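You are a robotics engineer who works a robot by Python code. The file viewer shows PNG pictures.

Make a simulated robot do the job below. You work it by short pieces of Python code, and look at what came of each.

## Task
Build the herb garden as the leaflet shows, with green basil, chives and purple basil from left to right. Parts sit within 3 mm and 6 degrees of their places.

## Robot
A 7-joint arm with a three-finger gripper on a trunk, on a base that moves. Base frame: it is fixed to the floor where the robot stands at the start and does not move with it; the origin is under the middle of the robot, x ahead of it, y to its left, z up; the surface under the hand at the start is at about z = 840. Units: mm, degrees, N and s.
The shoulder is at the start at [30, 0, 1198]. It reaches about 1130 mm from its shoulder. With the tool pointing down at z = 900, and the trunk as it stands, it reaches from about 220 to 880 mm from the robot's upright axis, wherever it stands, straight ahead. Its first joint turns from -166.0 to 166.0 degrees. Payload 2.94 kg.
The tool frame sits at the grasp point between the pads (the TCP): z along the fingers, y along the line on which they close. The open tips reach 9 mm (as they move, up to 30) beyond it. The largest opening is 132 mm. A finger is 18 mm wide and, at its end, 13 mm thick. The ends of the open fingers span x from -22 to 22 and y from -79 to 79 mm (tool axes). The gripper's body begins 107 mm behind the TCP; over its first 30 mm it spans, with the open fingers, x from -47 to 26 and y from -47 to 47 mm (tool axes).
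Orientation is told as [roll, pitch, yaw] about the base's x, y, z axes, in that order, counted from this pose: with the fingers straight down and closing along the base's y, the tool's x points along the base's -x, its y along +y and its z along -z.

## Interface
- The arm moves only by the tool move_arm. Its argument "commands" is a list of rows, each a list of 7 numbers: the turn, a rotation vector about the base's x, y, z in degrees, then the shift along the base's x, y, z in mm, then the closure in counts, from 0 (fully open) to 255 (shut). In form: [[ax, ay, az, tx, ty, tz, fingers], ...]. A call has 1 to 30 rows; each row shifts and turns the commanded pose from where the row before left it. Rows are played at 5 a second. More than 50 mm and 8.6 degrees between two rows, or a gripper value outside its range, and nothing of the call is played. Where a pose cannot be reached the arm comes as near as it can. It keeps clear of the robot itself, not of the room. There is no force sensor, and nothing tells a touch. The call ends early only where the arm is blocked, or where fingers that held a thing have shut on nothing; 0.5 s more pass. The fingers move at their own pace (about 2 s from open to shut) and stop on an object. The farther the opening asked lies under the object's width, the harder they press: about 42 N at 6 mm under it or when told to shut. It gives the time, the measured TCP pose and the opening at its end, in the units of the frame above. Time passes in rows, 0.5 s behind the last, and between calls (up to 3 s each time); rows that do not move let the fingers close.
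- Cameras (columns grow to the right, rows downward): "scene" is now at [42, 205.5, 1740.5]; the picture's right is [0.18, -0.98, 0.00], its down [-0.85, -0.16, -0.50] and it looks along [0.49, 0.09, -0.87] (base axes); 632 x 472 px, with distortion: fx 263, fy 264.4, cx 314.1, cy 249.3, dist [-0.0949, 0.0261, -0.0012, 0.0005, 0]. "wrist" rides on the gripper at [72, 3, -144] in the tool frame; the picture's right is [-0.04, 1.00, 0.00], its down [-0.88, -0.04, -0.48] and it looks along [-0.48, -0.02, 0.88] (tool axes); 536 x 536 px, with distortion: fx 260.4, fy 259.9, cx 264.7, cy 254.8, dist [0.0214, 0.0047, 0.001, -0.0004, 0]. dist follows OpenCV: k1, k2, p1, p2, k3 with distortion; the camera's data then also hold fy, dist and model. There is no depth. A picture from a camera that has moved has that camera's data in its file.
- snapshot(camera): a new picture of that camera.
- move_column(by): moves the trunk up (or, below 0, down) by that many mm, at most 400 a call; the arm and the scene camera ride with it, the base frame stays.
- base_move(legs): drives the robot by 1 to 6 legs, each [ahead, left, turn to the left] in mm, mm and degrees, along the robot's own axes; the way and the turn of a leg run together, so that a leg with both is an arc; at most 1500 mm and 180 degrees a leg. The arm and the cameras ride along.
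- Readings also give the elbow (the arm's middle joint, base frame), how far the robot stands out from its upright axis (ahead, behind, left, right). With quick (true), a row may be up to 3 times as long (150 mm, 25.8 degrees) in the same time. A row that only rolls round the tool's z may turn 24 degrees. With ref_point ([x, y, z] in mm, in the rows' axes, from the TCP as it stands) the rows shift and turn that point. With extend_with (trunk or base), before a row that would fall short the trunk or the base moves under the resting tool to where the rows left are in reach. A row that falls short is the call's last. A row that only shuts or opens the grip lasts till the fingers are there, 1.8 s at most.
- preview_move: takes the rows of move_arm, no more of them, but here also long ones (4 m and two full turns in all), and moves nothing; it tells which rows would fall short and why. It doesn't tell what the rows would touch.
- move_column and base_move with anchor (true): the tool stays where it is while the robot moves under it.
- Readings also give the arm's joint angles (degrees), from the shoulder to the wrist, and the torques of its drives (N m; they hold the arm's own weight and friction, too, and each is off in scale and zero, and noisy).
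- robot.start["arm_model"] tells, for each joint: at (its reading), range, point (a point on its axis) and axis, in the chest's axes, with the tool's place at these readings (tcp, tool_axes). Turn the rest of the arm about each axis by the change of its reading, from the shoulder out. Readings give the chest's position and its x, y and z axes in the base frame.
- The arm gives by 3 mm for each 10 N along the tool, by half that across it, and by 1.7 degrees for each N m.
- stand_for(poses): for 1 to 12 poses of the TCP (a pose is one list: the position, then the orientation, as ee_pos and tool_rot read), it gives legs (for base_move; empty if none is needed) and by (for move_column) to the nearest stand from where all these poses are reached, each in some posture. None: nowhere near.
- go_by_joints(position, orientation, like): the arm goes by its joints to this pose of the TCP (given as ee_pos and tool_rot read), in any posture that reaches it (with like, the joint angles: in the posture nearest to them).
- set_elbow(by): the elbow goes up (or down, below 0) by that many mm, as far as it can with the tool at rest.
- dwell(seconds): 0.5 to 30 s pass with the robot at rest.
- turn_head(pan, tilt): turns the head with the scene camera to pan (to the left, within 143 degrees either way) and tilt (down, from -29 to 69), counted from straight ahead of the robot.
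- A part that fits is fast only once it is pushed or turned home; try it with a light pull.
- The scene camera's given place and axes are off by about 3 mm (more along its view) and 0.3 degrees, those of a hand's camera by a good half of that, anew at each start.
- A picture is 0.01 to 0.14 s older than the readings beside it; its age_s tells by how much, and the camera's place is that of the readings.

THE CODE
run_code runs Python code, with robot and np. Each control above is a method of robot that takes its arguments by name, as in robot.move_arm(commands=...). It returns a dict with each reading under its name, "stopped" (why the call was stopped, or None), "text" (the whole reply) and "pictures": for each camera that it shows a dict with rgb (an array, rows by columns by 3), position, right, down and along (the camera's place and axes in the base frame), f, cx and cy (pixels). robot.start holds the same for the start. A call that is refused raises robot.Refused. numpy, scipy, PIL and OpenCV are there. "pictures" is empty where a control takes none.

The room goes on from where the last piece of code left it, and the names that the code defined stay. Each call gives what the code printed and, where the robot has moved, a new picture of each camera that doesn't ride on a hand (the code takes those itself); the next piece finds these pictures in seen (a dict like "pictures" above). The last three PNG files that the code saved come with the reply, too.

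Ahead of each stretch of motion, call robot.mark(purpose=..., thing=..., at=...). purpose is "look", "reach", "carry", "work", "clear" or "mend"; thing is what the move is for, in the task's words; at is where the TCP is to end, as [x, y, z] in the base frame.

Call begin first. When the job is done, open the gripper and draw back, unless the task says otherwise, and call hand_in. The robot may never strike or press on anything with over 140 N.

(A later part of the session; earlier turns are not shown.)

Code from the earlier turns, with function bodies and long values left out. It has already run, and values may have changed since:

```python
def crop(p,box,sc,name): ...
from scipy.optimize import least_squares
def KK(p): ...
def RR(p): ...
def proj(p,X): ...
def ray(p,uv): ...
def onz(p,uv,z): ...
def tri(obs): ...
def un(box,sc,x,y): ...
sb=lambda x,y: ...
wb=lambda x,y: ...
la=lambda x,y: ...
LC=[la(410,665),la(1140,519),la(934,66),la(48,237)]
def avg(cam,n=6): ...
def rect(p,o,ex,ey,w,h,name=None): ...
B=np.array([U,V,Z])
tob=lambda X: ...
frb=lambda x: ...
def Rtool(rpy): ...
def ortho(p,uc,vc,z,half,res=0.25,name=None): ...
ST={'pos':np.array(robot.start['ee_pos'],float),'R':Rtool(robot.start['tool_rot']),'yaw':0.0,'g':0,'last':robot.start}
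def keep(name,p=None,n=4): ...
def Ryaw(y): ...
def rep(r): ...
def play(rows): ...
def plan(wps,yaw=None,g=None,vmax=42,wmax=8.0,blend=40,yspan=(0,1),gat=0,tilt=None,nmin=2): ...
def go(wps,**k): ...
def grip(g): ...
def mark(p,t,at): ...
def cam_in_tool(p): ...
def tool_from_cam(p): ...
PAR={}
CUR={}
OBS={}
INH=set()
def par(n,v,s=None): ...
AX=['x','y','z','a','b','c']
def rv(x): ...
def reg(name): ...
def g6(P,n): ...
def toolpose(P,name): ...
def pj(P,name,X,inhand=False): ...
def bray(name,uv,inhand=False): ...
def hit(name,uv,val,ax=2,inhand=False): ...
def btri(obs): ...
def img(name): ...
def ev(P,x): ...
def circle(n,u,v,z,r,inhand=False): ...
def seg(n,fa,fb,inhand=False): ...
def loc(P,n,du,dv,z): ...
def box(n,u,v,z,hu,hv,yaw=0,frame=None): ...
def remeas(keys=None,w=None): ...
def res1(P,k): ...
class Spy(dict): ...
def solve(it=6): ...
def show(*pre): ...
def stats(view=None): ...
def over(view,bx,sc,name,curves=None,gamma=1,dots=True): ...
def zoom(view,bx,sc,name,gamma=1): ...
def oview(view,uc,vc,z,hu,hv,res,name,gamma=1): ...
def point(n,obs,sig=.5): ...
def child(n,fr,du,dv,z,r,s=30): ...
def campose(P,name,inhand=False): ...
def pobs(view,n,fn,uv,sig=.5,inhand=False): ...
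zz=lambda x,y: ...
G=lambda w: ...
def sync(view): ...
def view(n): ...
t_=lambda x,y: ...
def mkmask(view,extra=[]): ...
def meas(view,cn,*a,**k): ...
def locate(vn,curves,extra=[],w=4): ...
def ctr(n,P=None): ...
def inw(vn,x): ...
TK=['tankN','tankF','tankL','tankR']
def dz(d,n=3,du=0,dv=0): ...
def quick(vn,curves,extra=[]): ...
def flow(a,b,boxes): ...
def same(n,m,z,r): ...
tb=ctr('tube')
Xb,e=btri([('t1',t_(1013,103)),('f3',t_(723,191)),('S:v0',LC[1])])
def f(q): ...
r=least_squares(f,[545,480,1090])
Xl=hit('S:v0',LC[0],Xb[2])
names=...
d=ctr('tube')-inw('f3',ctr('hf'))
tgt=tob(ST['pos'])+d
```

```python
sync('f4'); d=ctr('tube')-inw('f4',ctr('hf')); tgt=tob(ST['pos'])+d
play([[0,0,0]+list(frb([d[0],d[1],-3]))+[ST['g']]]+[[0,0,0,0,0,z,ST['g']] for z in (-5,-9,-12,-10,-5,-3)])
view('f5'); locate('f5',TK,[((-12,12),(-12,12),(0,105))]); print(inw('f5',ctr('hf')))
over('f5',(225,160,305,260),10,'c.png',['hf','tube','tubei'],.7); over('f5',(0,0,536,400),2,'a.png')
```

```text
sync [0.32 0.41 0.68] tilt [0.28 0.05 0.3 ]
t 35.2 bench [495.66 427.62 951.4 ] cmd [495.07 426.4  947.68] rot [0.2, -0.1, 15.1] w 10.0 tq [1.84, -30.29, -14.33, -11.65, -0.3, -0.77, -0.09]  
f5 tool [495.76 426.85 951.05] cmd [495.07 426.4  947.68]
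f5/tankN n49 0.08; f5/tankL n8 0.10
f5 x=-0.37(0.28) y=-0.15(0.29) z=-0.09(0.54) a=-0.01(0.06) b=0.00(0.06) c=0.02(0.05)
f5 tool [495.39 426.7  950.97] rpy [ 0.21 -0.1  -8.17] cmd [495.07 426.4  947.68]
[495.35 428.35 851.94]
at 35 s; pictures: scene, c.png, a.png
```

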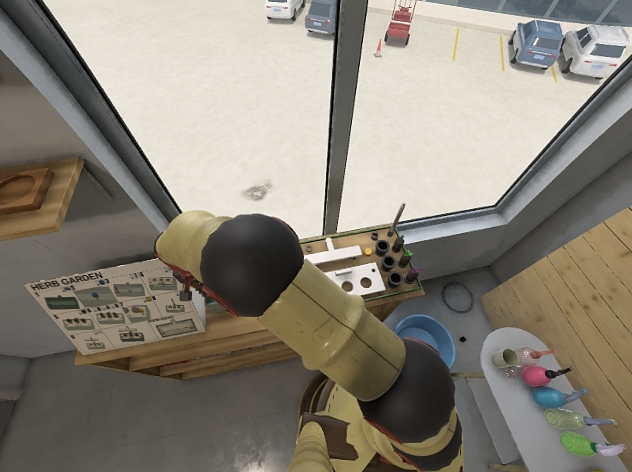

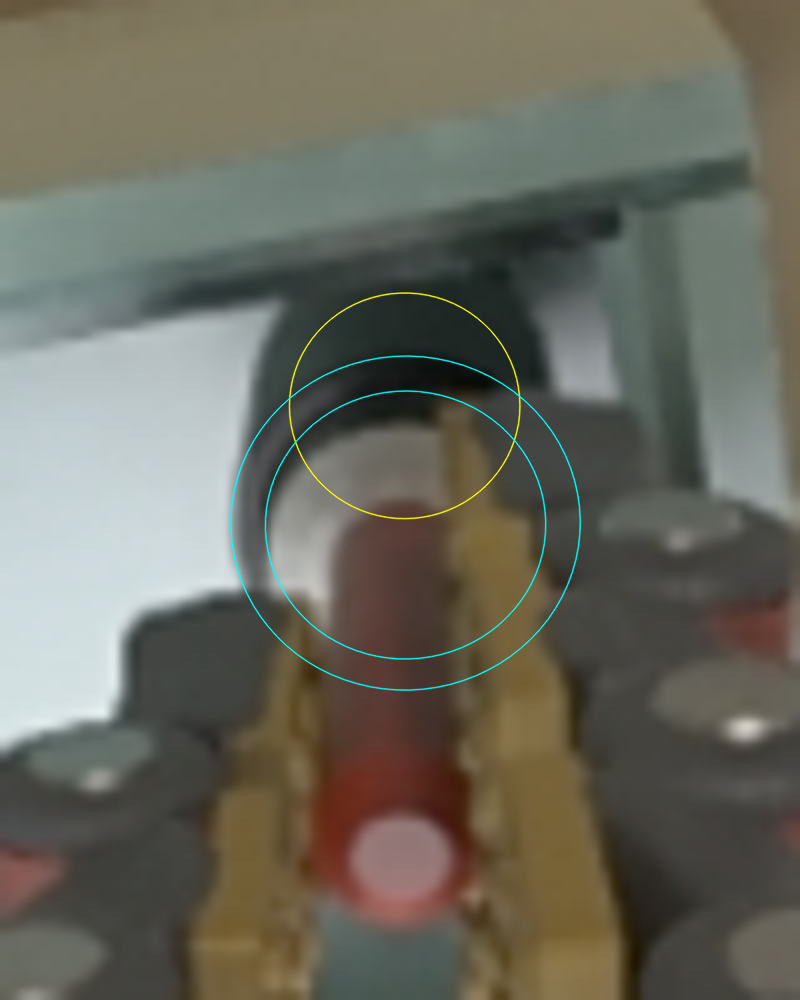

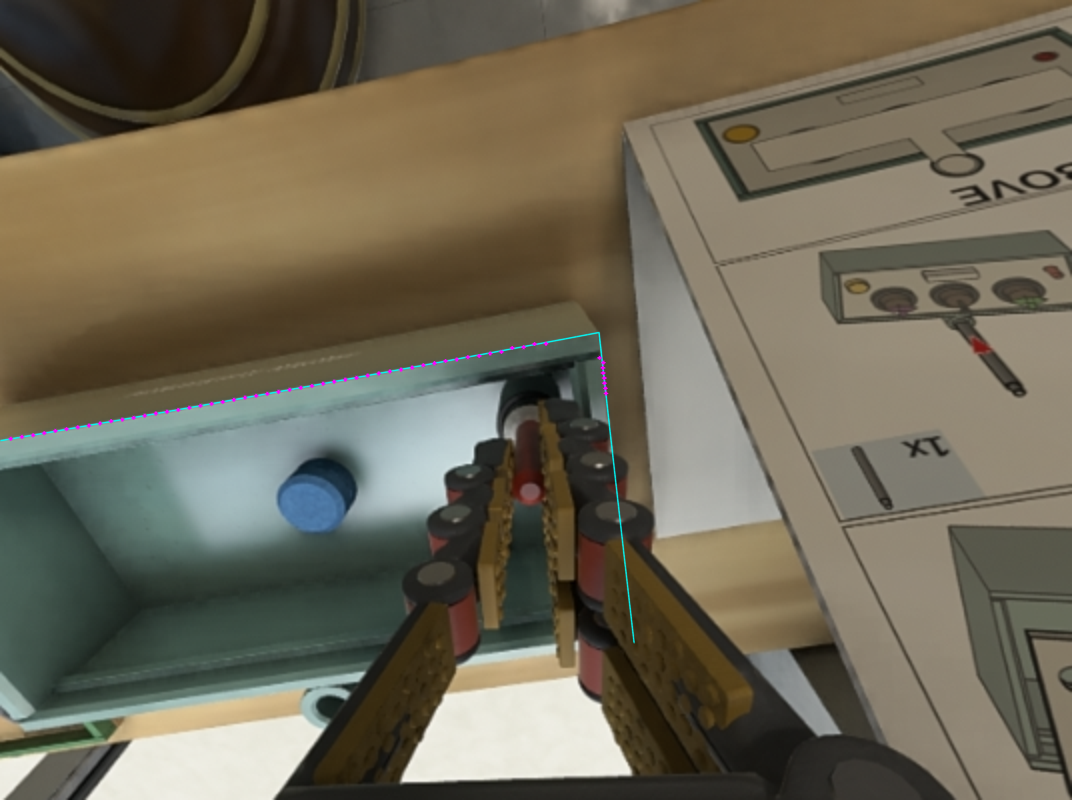

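```python
zoom('v1',(300,15,410,90),10,'a.png',2.5); zoom('f1',(280,0,536,70),5,'b.png',2.2); zoom('t2',(0,290,140,380),9,'c.png',.7)
```

```text
at 35 s; pictures: a.png, b.png, c.png
```

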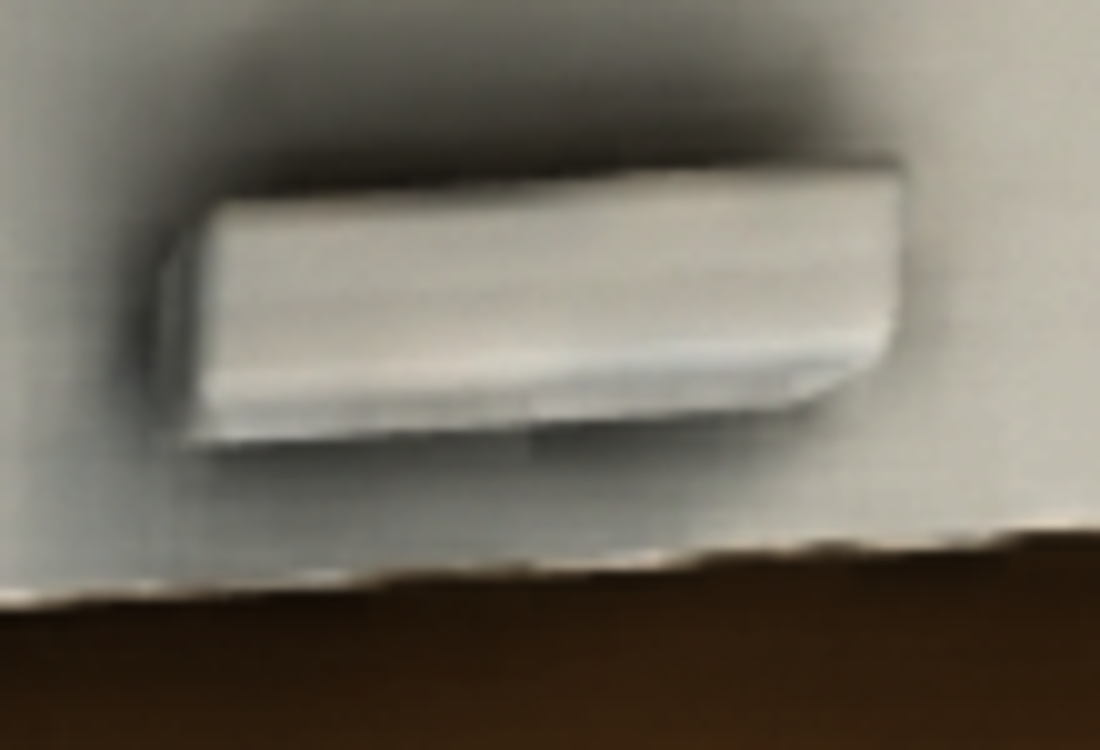

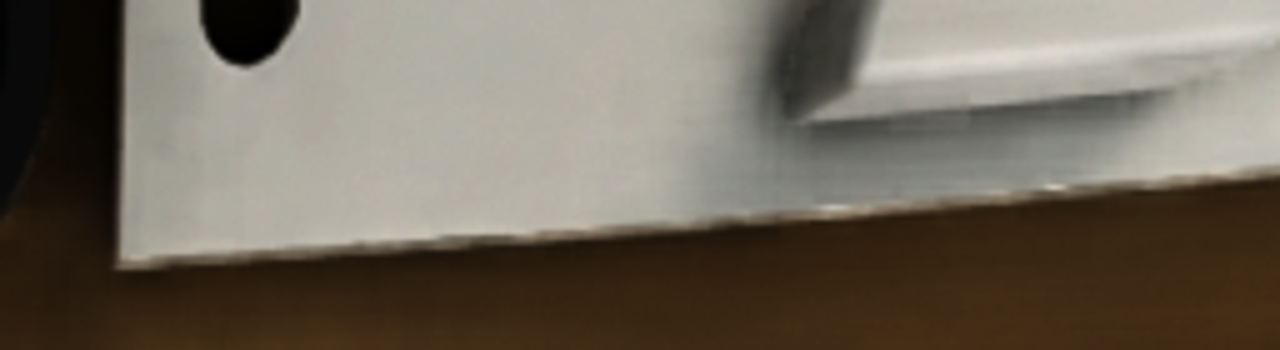

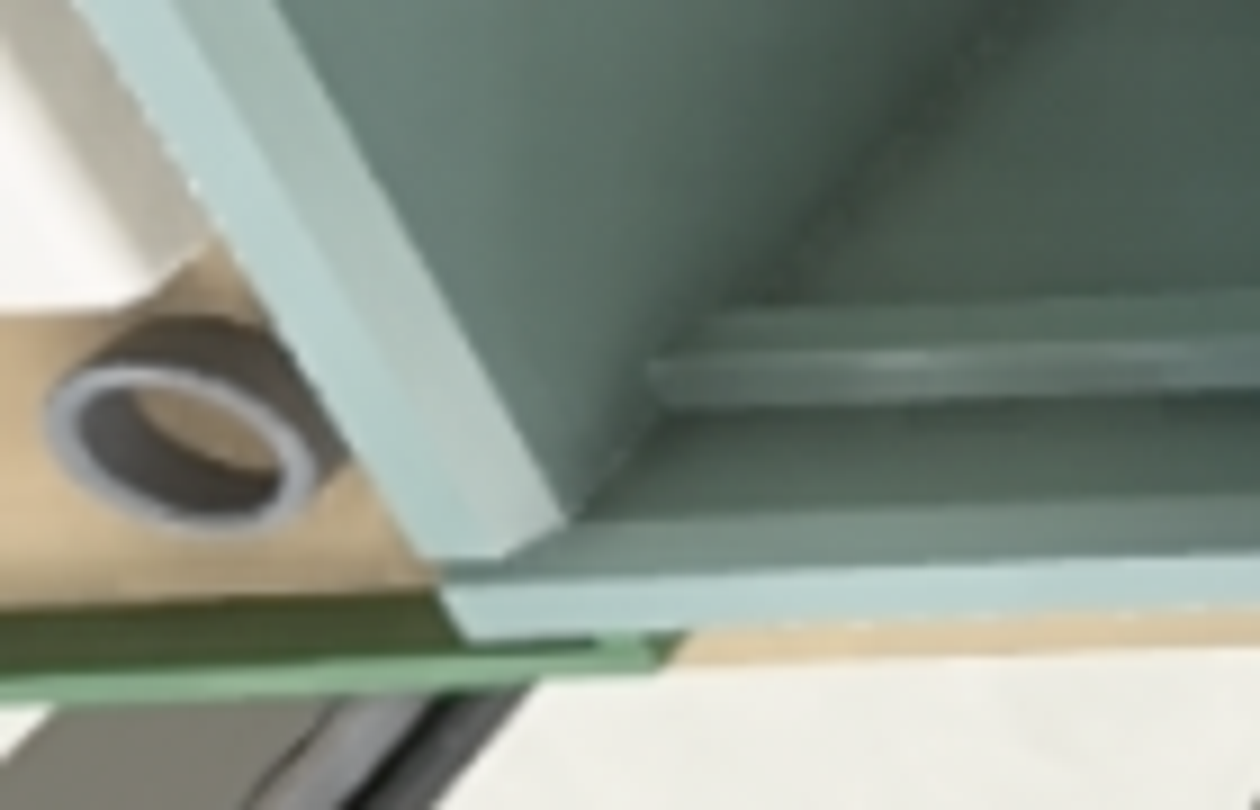

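```python
zoom('v0',(240,105,300,155),16,'a.png',2.5); zoom('t1',(0,55,100,210),7,'b.png',1); zoom('S:v2',(325,258,365,288),25,'c.png',2)
```

```text
at 35 s; pictures: a.png, b.png, c.png
```

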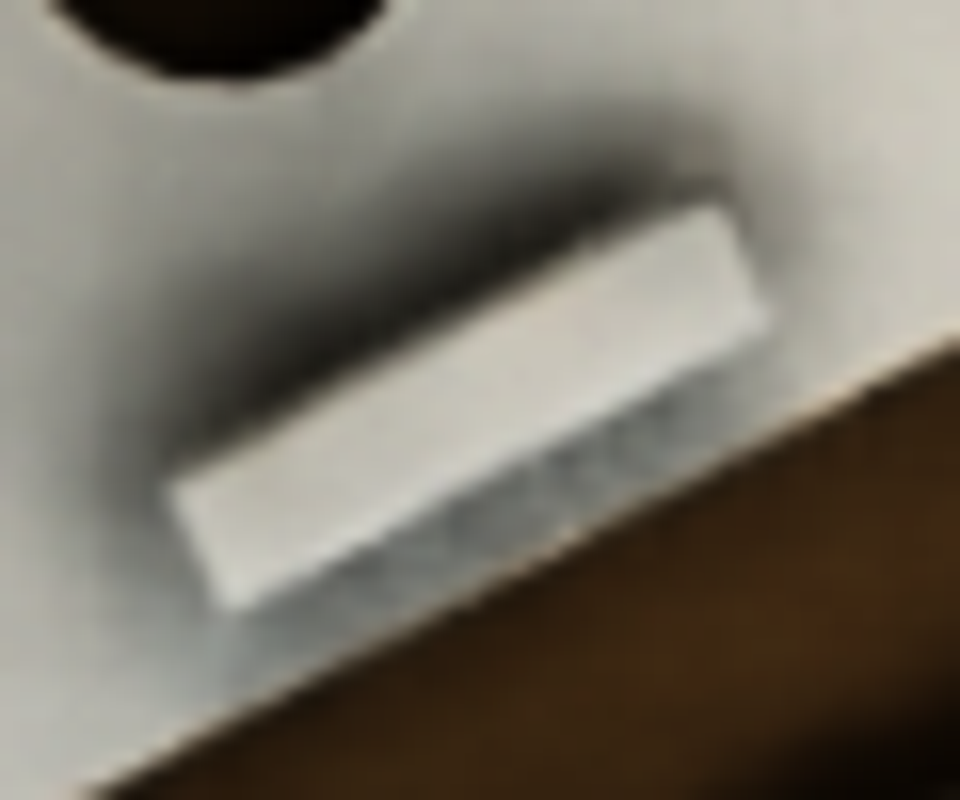

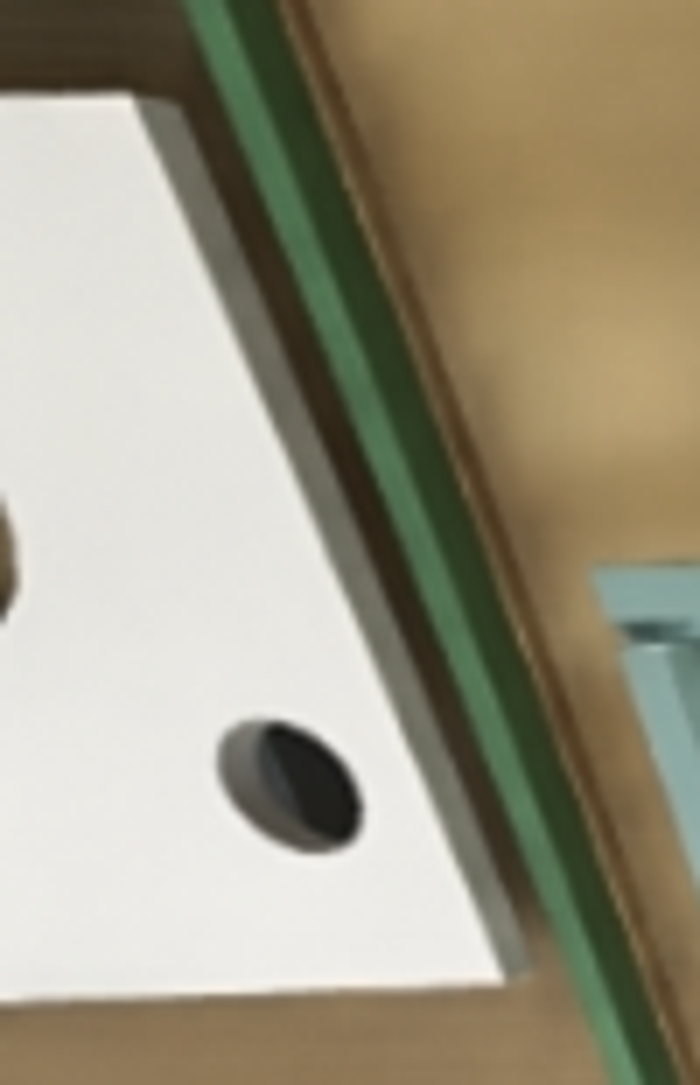

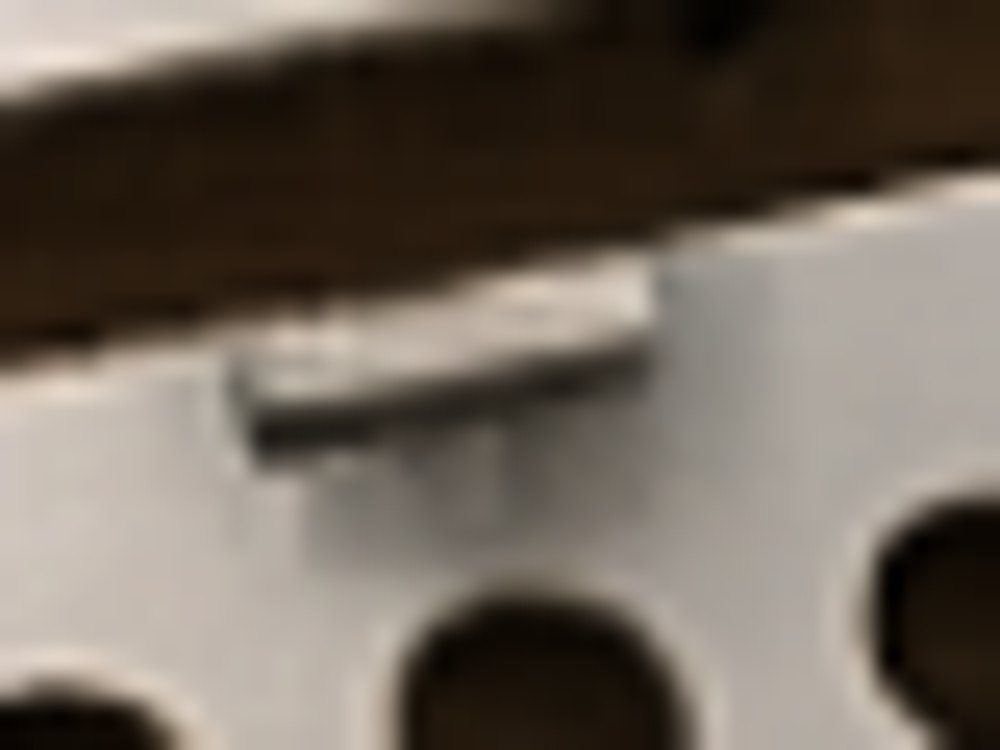

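```python
a1=lambda x,y:un((300,15),10,x,y); a0=lambda x,y:un((240,105),16,x,y); af=lambda x,y:un((280,0),5,x,y); aS=lambda x,y:un((325,258),25,x,y)
print('NL',btri([('v1',a1(902,165)),('v0',a0(715,195)),('S:v2',aS(252,415))]))
print('NR',btri([('v1',a1(208,205)),('v0',a0(165,490)),('S:v2',aS(658,322))]))
print('FR',btri([('v1',a1(197,392)),('v0',a0(228,615)),('f1',af(855,85))]))
print('FL',btri([('v1',a1(890,345)),('v0',a0(772,320))]))
print('foot',hit('f1',af(798,125),PAR['lid.z']))
b_=lambda x,y:un((0,55),7,x,y); X=hit('t1',b_(132,93),PAR['lid.z']); print(X,hit('t1',b_(182,104),X[1],1))
c_=lambda x,y:un((0,290),9,x,y)
uw=loc(PAR,'tank',57,-125,0)[0]
for uv in [(665,410),(565,522),(505,555),(470,642),(440,590)]: print(uv,hit('t2',c_(*uv),uw,0),hit('t2',c_(*uv),925.2))
show('lid','tank')
```

```text
NL (array([491.43,   3.18, 883.  ]), [[0.6, 1.6], [0.6, -0.4], [0.5, 0.2]])
NR (array([491.08, -55.17, 888.02]), [[0.7, 0.5], [-0.1, 0.0], [0.1, 0.1]])
FR (array([503.09, -55.09, 885.9 ]), [[0.4, 0.9], [-0.4, -0.2], [0.1, -0.4]])
FL (array([502.87,   2.49, 887.  ]), [[0.1, 0.3], [-0.2, -0.1]])
foot [503.12 -51.6  866.29]
[401.68 105.16 866.29] [401.76 105.16 858.73]
(665, 410) [575.95 183.11 911.79] [563.09 196.76 925.2 ]
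(565, 522) [575.95 182.99 922.29] [572.92 186.22 925.2 ]
(505, 555) [575.95 180.78 925.02] [575.76 180.98 925.2 ]
(470, 642) [575.95 183.73 932.37] [584.11 175.12 925.2 ]
(440, 590) [575.95 178.42 927.82] [578.82 175.27 925.2 ]
lid u=457.91(0.85) v=-26.37(0.47) yaw=-0.06(0.07) z=866.29(1.53) hu=56.29(0.12) hv=131.23(0.23)
tank u=519.93(0.84) v=316.06(0.44) yaw=-0.45(0.05) z=925.41(1.42) hu=65.02(0.09) hv=140.17(0.18)
at 35 s; pictures: none, as the robot has not moved
```

```python
mark('clear','red float',[495,426.4,1000])
play([[0,0,0,0,0,3,G(19)],[0,0,0,0,0,0,G(19)]])
assert ST['last']['width']>15
mark('reach','lid',[497.3,-26.3,899])
go([[495.1,426.4,1005],[497.3,60,1005],[497.3,-26.3,950]],blend=[25,50],yaw=113.3,yspan=(.17,1),g=G(30),gat=.3)
view('l1')
locate('l1',['lidN','lidF','lidL','hC','hG',('lampN',(.06,.94)),('lampF',[(.04,.4),(.6,.96)]),('cap',(150,330)),'tankR'])
over('l1',(0,0,536,400),2.3,'a.png'); show('he','lid','tank')
```

```text
t 36.2 bench [495.33 425.58 950.  ] cmd [495.07 426.4  950.68] rot [0.1, 0.0, 15.2] w 18.5 tq [0.76, -35.37, -15.87, -13.78, -0.04, 0.02, -0.12]  
t 40.2 bench [496.86 -25.18 952.  ] cmd [497.3 -26.3 950. ] rot [0.2, -0.3, 113.2] w 29.6 tq [0.06, -24.2, -12.48, -10.74, -0.13, 0.07, -0.1]  
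l1 tool [497.34 -25.55 951.3 ] cmd [497.3 -26.3 950. ]
l1/lidN n51 0.10; l1/lidF n52 0.14; l1/lidL n11 0.11; l1/hC n51 0.17; l1/hG n29 0.20; l1/lampN n32 0.76; l1/lampF n59 0.17; l1/cap n24 0.28
l1 x=0.06(0.45) y=0.18(0.46) z=-0.34(0.26) a=0.01(0.05) b=-0.04(0.06) c=-0.01(0.04)
l1 tool [497.4  -25.37 950.96] rpy [ 0.17 -0.32 89.88] cmd [497.3 -26.3 950. ]
he x=0.09(0.42) y=0.22(0.32) z=-0.23(1.39) a=-0.15(0.05) b=-0.14(0.04) c=-0.10(0.04)
lid u=458.02(0.39) v=-26.61(0.36) yaw=-0.09(0.06) z=866.61(1.51) hu=56.24(0.11) hv=131.13(0.22)
tank u=520.18(0.42) v=315.86(0.34) yaw=-0.44(0.05) z=925.43(1.42) hu=65.02(0.09) hv=140.20(0.17)
at 40 s; pictures: scene, a.png
```

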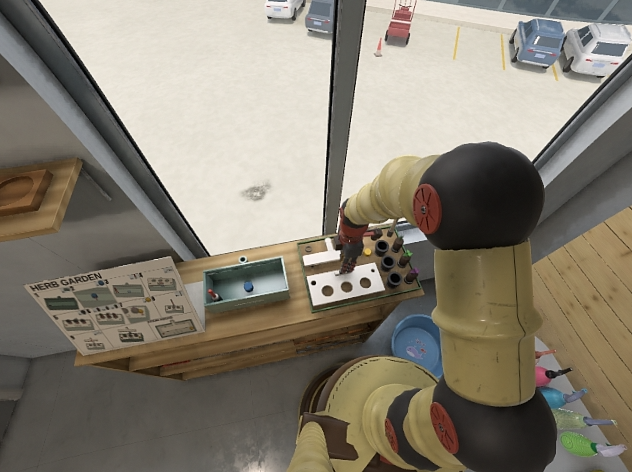

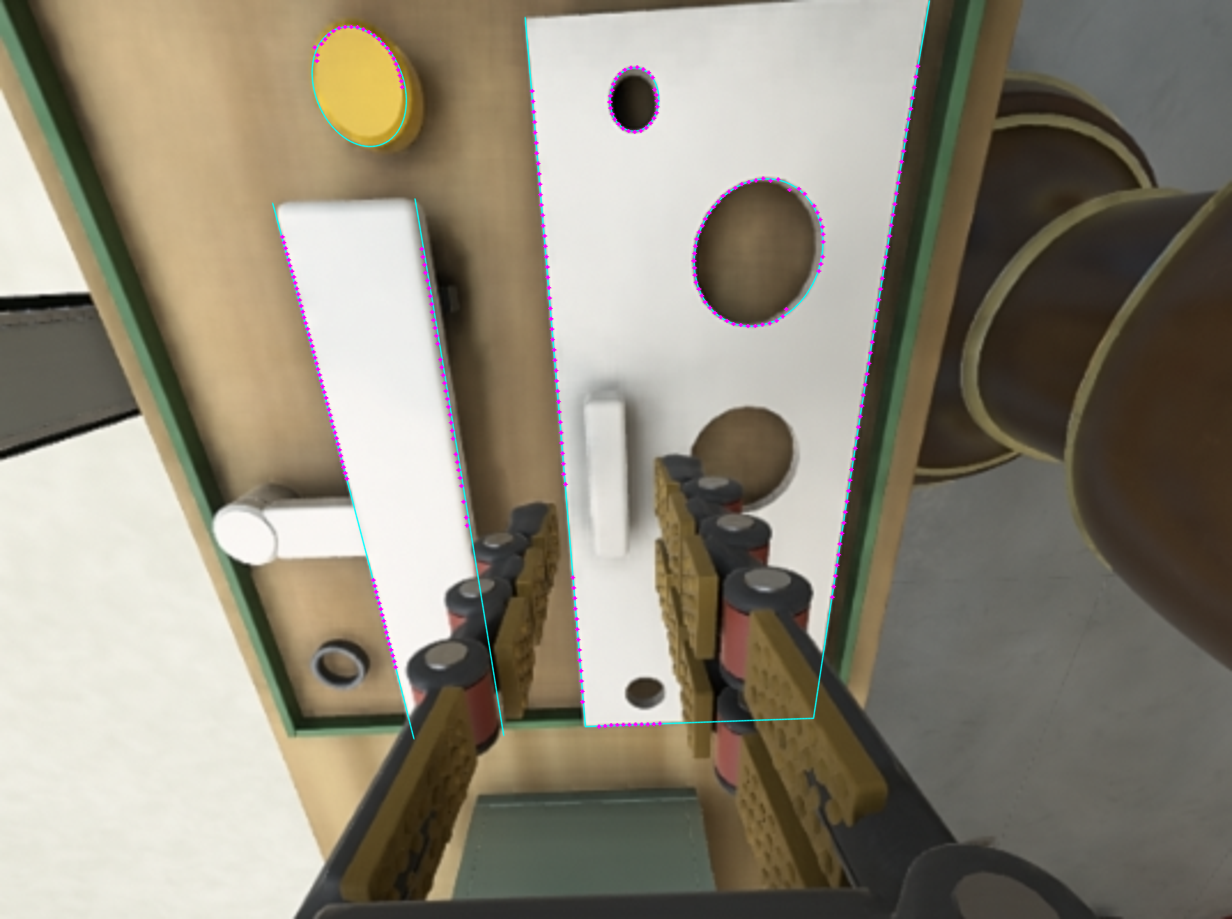

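```python
for k in [('l1','lampN'),('l1','cap')]: del OBS[k]
hs=np.array([hit('l1',t_(*uv),886.6) for uv in [(586,404),(626,402),(629,556),(596,558)]]); print(hs,hs.mean(0))
sync('l1')
go([[hs[:,0].mean(),-26.6,899.5]],yaw=113.3,vmax=25); grip(G(4)); view('l2')
zoom('l2',(0,0,536,400),2.3,'a.png')
```

```text
[[503.01 -55.74 886.6 ]
 [489.46 -55.77 886.6 ]
 [490.19   2.1  886.6 ]
 [502.92   2.34 886.6 ]] [496.4  -26.77 886.6 ]
sync [0.1  0.93 0.96] tilt [ 0.32  0.17 -0.12]
t 41.3 bench [496.91 -26.08 898.  ] cmd [496.4 -26.6 899.5] rot [0.3, -0.3, 113.1] w 29.6 tq [1.47, -26.05, -13.04, -8.61, -0.08, 0.01, -0.07]  
t 42.5 bench [496.79 -26.35 898.  ] cmd [496.4 -26.6 899.5] rot [0.3, -0.2, 113.1] w 13.9 tq [1.64, -25.92, -13.1, -9.44, 0.1, 0.18, -0.4]  
l2 tool [497.05 -26.38 897.89] cmd [496.4 -26.6 899.5]
at 43 s; pictures: scene, a.png
```

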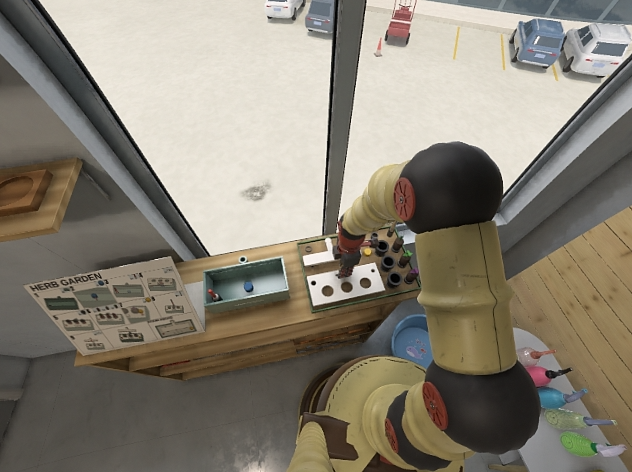

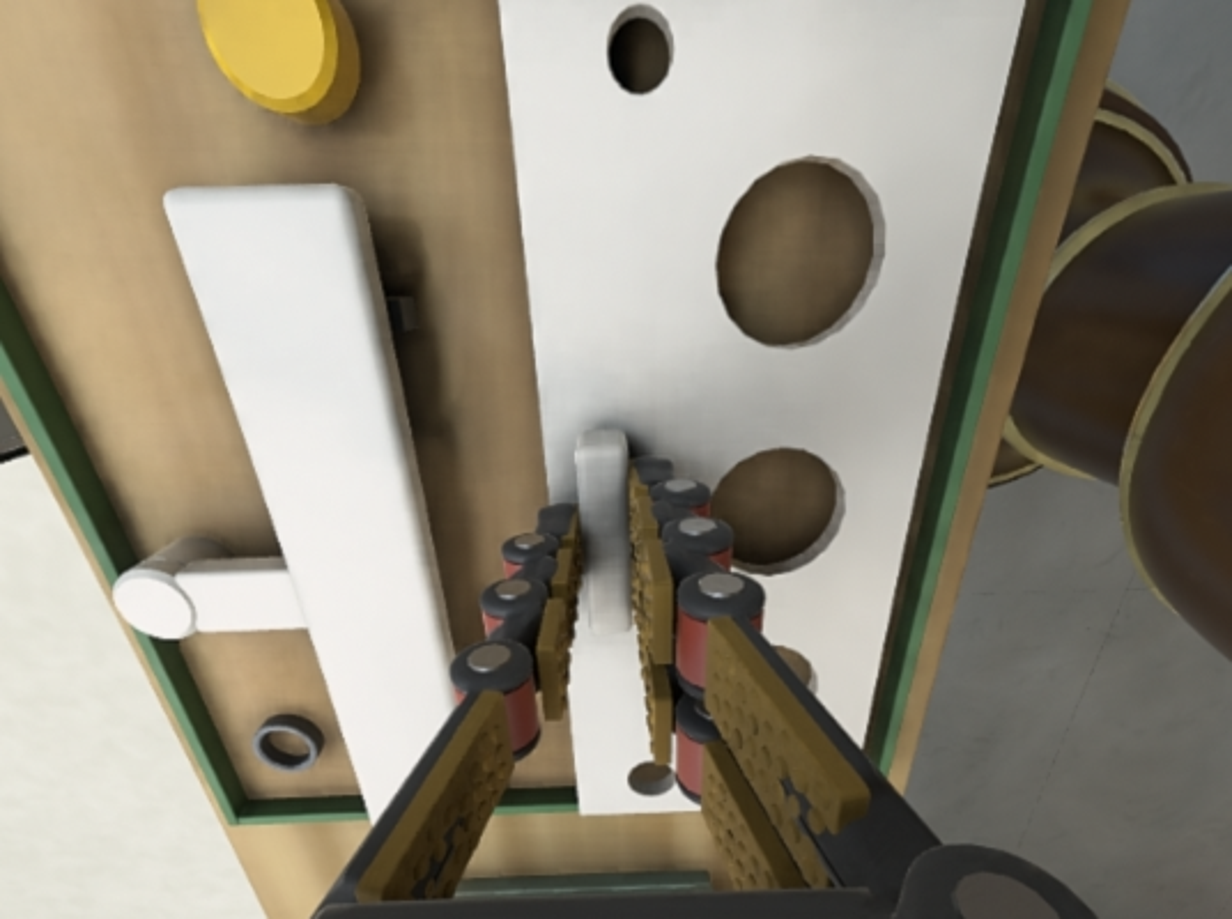

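```python
from scipy.interpolate import PchipInterpolator as PC
p0=tob(ST['pos']); p1=loc(PAR,'tank',-38.6,0,1000); y1=-66.7-.35
n=29; k=np.arange(n+1)
zs=PC([0,1,2,3,4,6,24,29],[p0[2],p0[2]+8,p0[2]+30,p0[2]+60,p0[2]+85,1008,1008,1000])(k)
wy=np.r_[0,0,0,3,6,np.full(20,8.2),5,2.5,0,0]; ys=ST['yaw']+(y1-ST['yaw'])*np.r_[0,np.cumsum(wy)]/wy.sum()
wp=np.r_[0,0,0,.3,.6,np.ones(21),.8,.5,.2]; sp=np.r_[0,np.cumsum(wp)]/wp.sum()
X=p0+(p1-p0)*sp[:,None]; X[:,2]=zs
cs=np.array([[x,y,40] for x in(-131,131) for y in(-18,95)])
for i in range(0,n+1,2):
    c=X[i]+cs@(B@Ryaw(ys[i])).T; print(i,ys[i].round(),c.min(0).round(),c.max(0).round())
rows=[[0,0,ys[i+1]-ys[i]]+list(frb(X[i+1]-X[i]))+[ST['g']] for i in range(n)]
assert max((X[i]+cs@(B@Ryaw(ys[i])).T)[:,1].max() for i in k)<462
print(robot.preview_move(commands=[[float(x) for x in r] for r in rows])['text'])
```

```text
0 113.0 [ 401. -158.  860.] [514. 104. 860.]
2 113.0 [ 401. -158.  890.] [514. 104. 890.]
4 110.0 [ 394. -154.  944.] [521. 114. 944.]
6 96.0 [ 366. -129.  968.] [551. 154. 968.]
8 80.0 [342. -89. 968.] [581. 192. 968.]
10 63.0 [331. -38. 968.] [605. 217. 968.]
12 47.0 [333.  20. 968.] [619. 229. 968.]
14 31.0 [348.  84. 968.] [622. 229. 968.]
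16 14.0 [357. 109. 968.] [633. 262. 968.]
18 -2.0 [362. 104. 968.] [647. 319. 968.]
20 -19.0 [377. 105. 968.] [647. 364. 968.]
22 -35.0 [401. 115. 968.] [635. 397. 968.]
24 -51.0 [432. 134. 968.] [610. 416. 968.]
26 -65.0 [460. 163. 966.] [582. 429. 966.]
28 -67.0 [463. 182. 962.] [578. 444. 962.]
every row is in reach
at 43 s; pictures: scene
```

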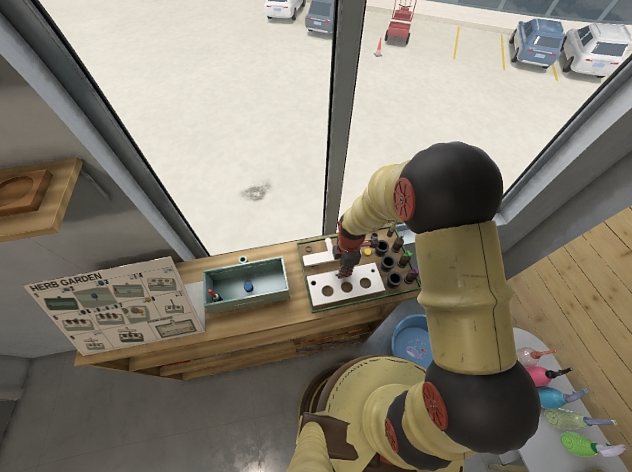

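```python
mark('carry','lid',[p1[0],p1[1],951])
play(rows); view('l3'); zoom('l3',(0,0,536,400),2.3,'a.png')
```

```text
t 48.9 bench [482.11 315.75 999.6 ] cmd [ 481.58  316.16 1000.  ] rot [0.0, 0.1, -67.0] w 13.9 tq [1.01, -29.92, -14.74, -13.4, -0.05, -0.09, -0.22]  
l3 tool [481.18 315.41 999.15] cmd [ 481.58  316.16 1000.  ]
at 49 s; pictures: scene, a.png
```

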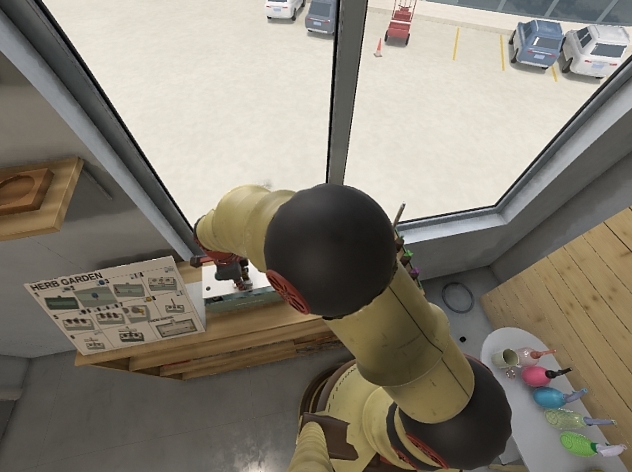

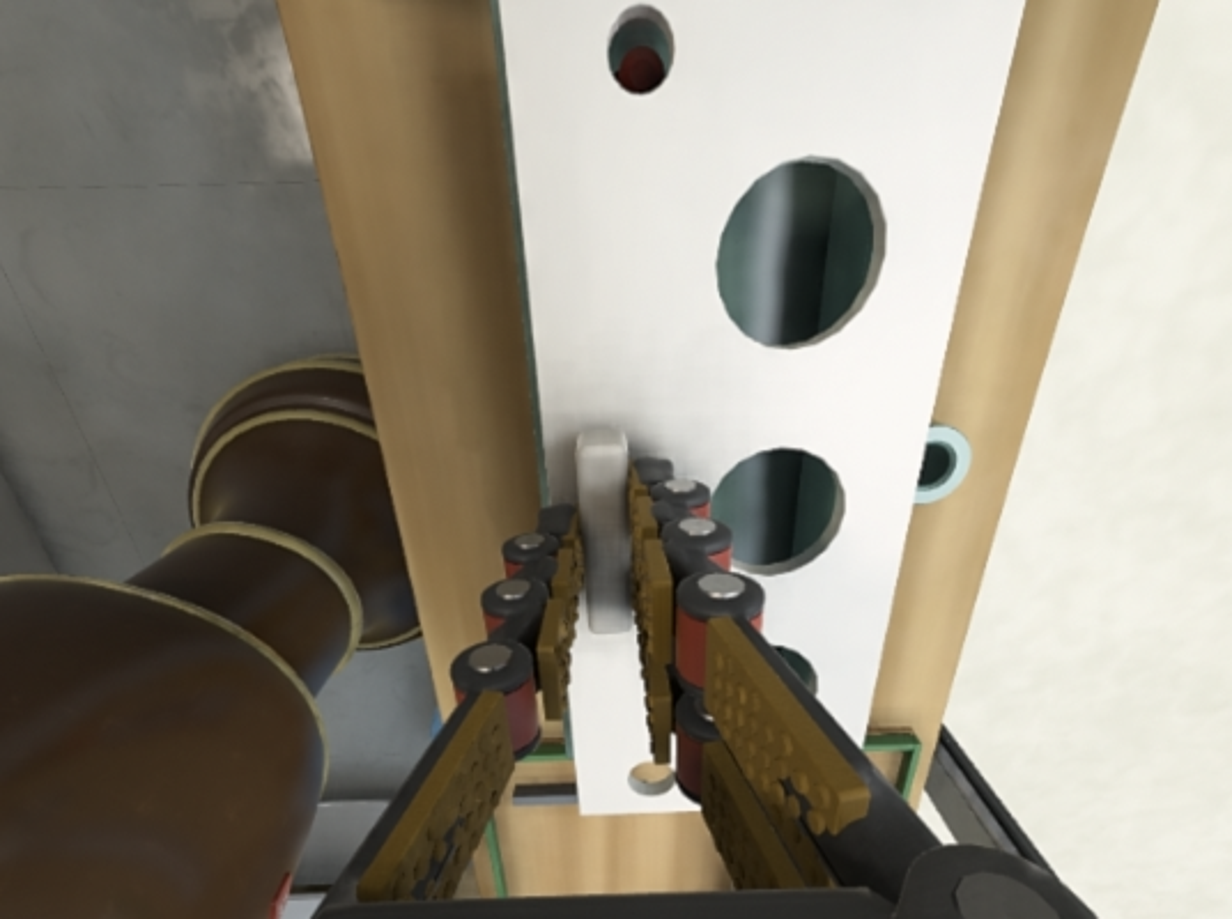

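```python
ML=np.array([[0,-1,0],[-1,0,0],[0,0,-1.]])
for a_,v_,s_ in zip(AX,[0,38.6,31.3,0,0,0],[3,3,.7,1,1,1]): par('hl.'+a_,v_,s_)
def hl(P,X): d=g6(P,'hl'); return np.asarray(X,float)@ML.T@rv(d[3:]).T+d[:3]
for n,(a,b) in dict(N=((-1,1),(-1,-1)),F=((1,1),(1,-1)),L=((-1,1),(1,1)),R=((-1,-1),(1,-1))).items():
    seg('hl'+n,lambda P,a=a:hl(P,[a[0]*P['lid.hu'],a[1]*P['lid.hv'],0]),lambda P,a=b:hl(P,[a[0]*P['lid.hu'],a[1]*P['lid.hv'],0]),True)
for n in ['hA','hB','hC','hF','hG']:
    CUR['hl'+n]=(lambda P,t,n=n:hl(P,np.stack([P[n+'.du']+P[n+'.r']*np.cos(np.radians(t)),P[n+'.dv']+P[n+'.r']*np.sin(np.radians(t)),0*t],-1)),(0,360)); INH.add('hl'+n)
print(hit('t1',t_(600,31),843),hit('t1',t_(400,701),843),hit('f3',t_(600,113),843))
box('tab',520,300,843,160,600,-.4)
over('l3',(0,0,536,400),2.3,'a.png',['hlN','hlF','hlL','hlhC','hlhB','hlhG','hlhF','tankN','sock','tabN','tabF'])
over('t1',(0,0,536,400),2,'b.png',['tabN','tabF'])
```

```text
[366.19 319.63 843.  ] [689.87 171.84 843.  ] [366.08 429.49 843.  ]
at 49 s; pictures: a.png, b.png
```

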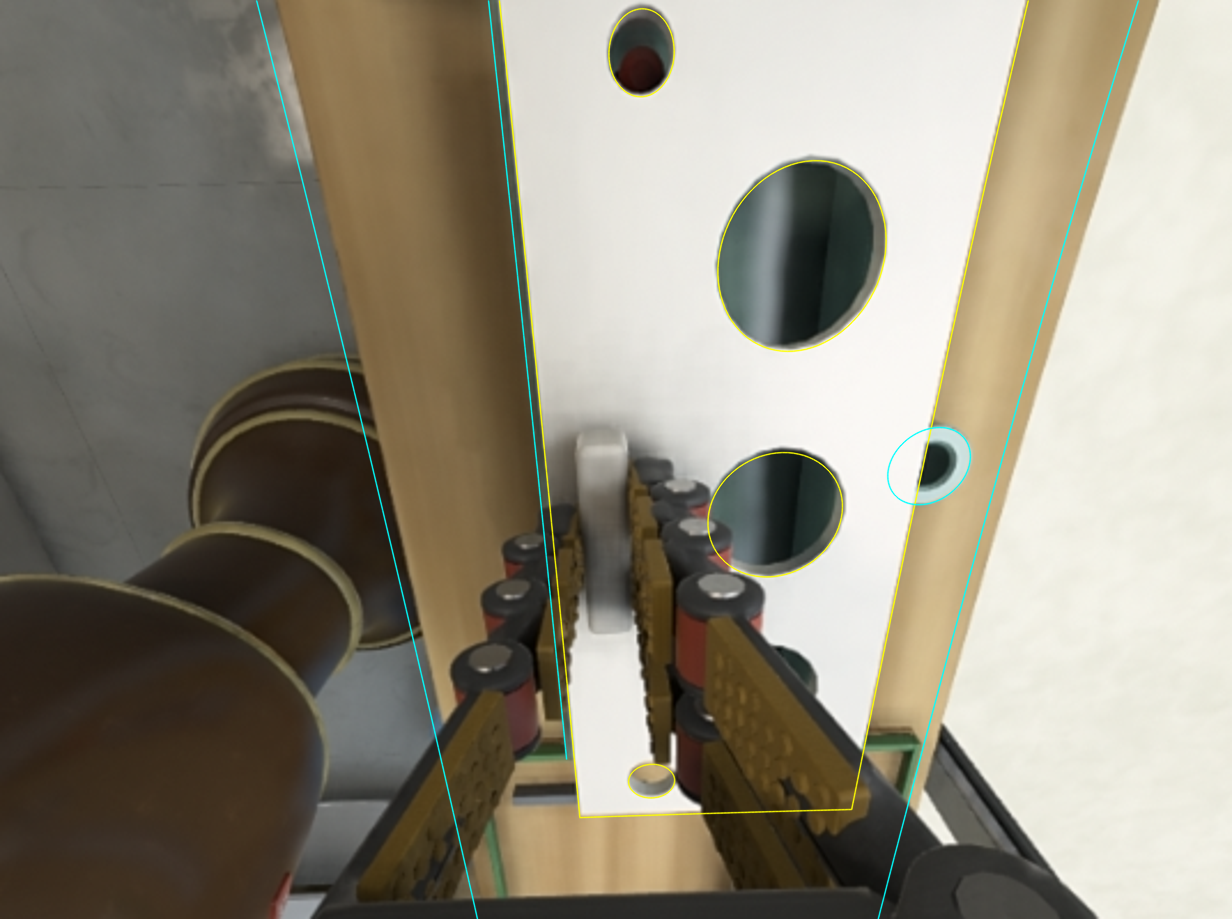

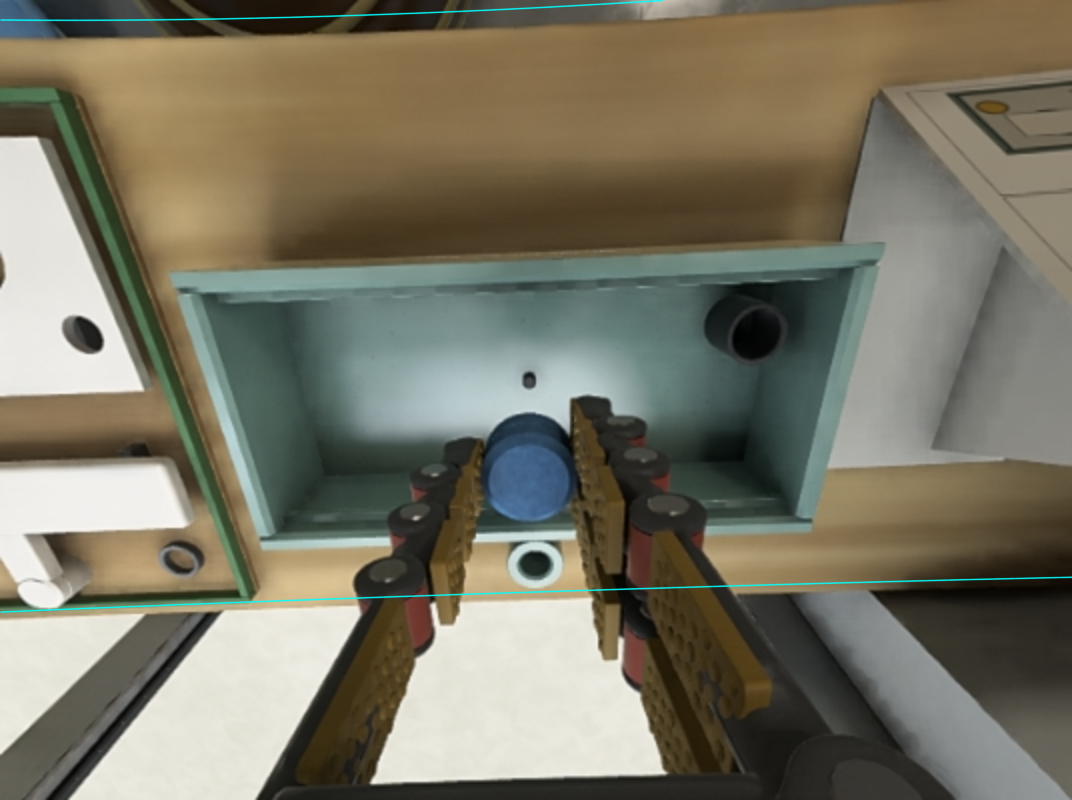

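```python
PAR.update({'tab.u':528,'tab.hu':162,'tab.yaw':0})
mkmask('t1',[((-17,17),(-17,17),(8,36))]); mkmask('l3')
def vr(a,b): return ((900-b)/1200,(900-a)/1200)
for v_ in ['t1','f3','f4','l3']:
    meas(v_,'tabN',vr(150,490),w=3); meas(v_,'tabF',vr(130,420),w=3)
meas('l1','tabF',vr(-150,150),w=3)
meas('l3','hlN',(.25,.97),w=3); meas('l3','hlF',[(.02,.15),(.58,.97)],w=2); meas('l3','hlL',(.58,.95),w=3); meas('l3','hlhC',(-80,150),w=3); meas('l3','hlhG',(0,180),w=3); meas('l3','hlhB',(230,330),w=3)
meas('l3','sock',(-80,80),w=2)
solve(); remeas([k for k in OBS if k[0]=='l3' or k[1].startswith('tab')],w=1.5); solve(); stats('l3'); show('hl','he','l3','tank','tab','sock','hA','hB','hC','hG','hF')
def lidrep(vn):
    c=inw(vn,hl(PAR,[0,0,-4])); a=inw(vn,hl(PAR,[0,-100,-4]))-c; b=inw(vn,hl(PAR,[-100,0,-4]))-c
    print('lid centre',c,'yaw',np.degrees(np.arctan2(-a[0],a[1])),'slopes',a[2],b[2],'holeG',inw(vn,hl(PAR,[PAR['hG.du'],PAR['hG.dv'],-7.5])),'tube',ctr('tube')); return c
c=lidrep('l3')
tb=ctr('tube'); circle('rod2',tb[0],tb[1],945,6)
over('l3',(255,0,305,50),16,'a.png',['rod2','hlhG'],.5,False)
```

```text
l3/tabN n50 0.12; l3/tabF n60 0.08; l3/hlN n54 0.08; l3/hlF n66 0.10; l3/hlL n17 0.10; l3/hlhC n60 0.10; l3/hlhG n20 0.06; l3/hlhB n21 0.10; l3/sock n19 0.10
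hl x=0.67(0.34) y=38.47(0.26) z=31.36(0.63) a=0.32(0.22) b=0.03(0.10) c=-0.06(0.06)
he x=-0.02(0.33) y=-0.09(0.27) z=-0.48(0.67) a=-0.15(0.04) b=-0.18(0.04) c=-0.12(0.04)
l3 x=-0.14(0.39) y=-0.01(0.39) z=0.07(0.28) a=0.04(0.05) b=0.01(0.06) c=-0.02(0.04)
tank u=520.31(0.32) v=315.75(0.28) yaw=-0.44(0.05) z=925.62(0.77) hu=65.03(0.09) hv=140.21(0.17)
tab u=527.54(0.55) v=300.60(24.87) yaw=-0.46(0.05) z=840.03(1.75) hu=162.34(0.80) hv=607.39(26.48)
sock du=80.31(0.31) dv=-0.20(0.12) z=925.65(0.83) r=14.59(0.10)
hA du=-13.76(0.19) dv=69.69(0.21) r=20.82(0.13)
hB du=-13.80(0.13) dv=-0.18(0.15) r=20.88(0.11)
hC du=-13.97(0.09) dv=-69.76(0.19) r=21.18(0.06)
hG du=26.01(0.09) dv=-111.78(0.25) r=7.30(0.05)
hF du=26.03(0.20) dv=111.80(0.25) r=9.25(0.12)
lid centre [519.49 315.95 963.86] yaw -0.2325008573287906 slopes 0.2616624831993022 -0.561627320214825 holeG [493.92 427.84 960.8 ] tube [495.16 427.93 888.05]
at 49 s; pictures: a.png
```

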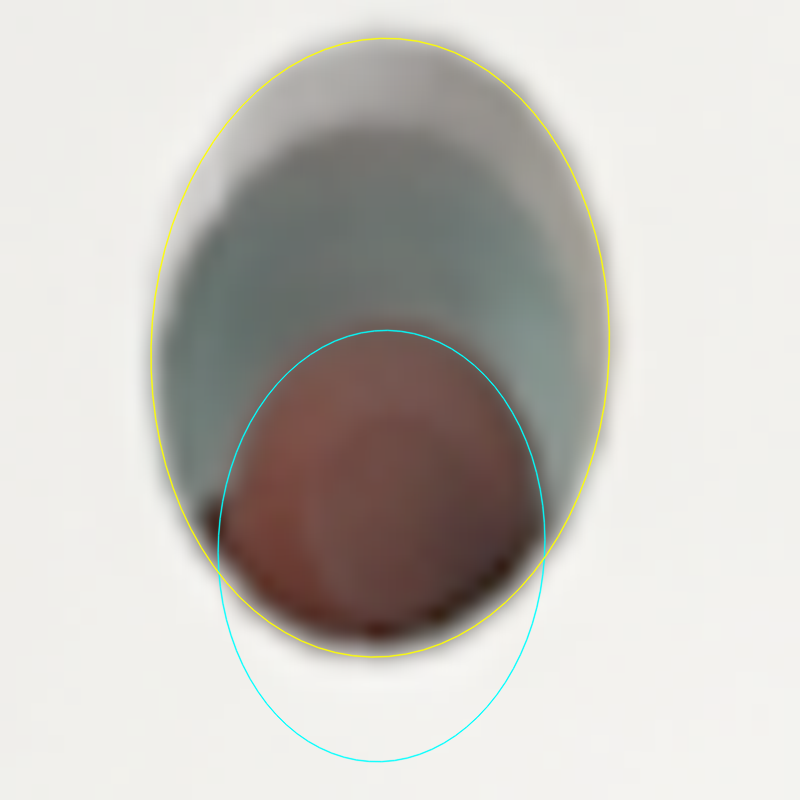

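```python
sync('l3')
play([[0,0,-.2]+list(frb([.85,-.15,-5]))+[ST['g']]]+[[0,0,0,0,0,z,ST['g']] for z in (-6,-7,-8,-6)])
view('l4'); locate('l4',[('tabN',vr(150,490)),('tabF',vr(130,420)),('sock',(-100,100)),('tankN',(.05,.45))])
c=lidrep('l4'); over('l4',(0,0,536,400),2.3,'a.png',['hlN','hlF','hlL','hlhC','hlhG','tankN','sock','tabN','tabF'])
```

```text
sync [-0.54 -0.77 -0.78] tilt [0.12 0.   0.05]
t 50.2 bench [482.65 317.26 967.5 ] cmd [481.89 315.24 967.22] rot [0.0, 0.1, -67.0] w 13.9 tq [1.43, -31.95, -14.37, -13.21, -0.15, -0.32, -0.13]  
l4 tool [482.45 317.03 967.  ] cmd [481.89 315.24 967.22]
l4/tabN n47 0.19; l4/tabF n59 0.09; l4/sock n27 0.09; l4/tankN n57 0.10
l4 x=0.04(0.32) y=-0.53(0.33) z=-0.33(0.25) a=0.02(0.05) b=0.01(0.05) c=0.00(0.04)
l4 tool [482.49 316.5  966.68] rpy [ -0.01   0.11 -90.29] cmd [481.89 315.24 967.22]
lid centre [521.04 316.93 931.3 ] yaw -0.23373383500610623 slopes 0.25132969001015226 -0.5818423354018023 holeG [495.47 428.83 928.23] tube [495.26 428.05 888.11]
at 50 s; pictures: scene, a.png
```

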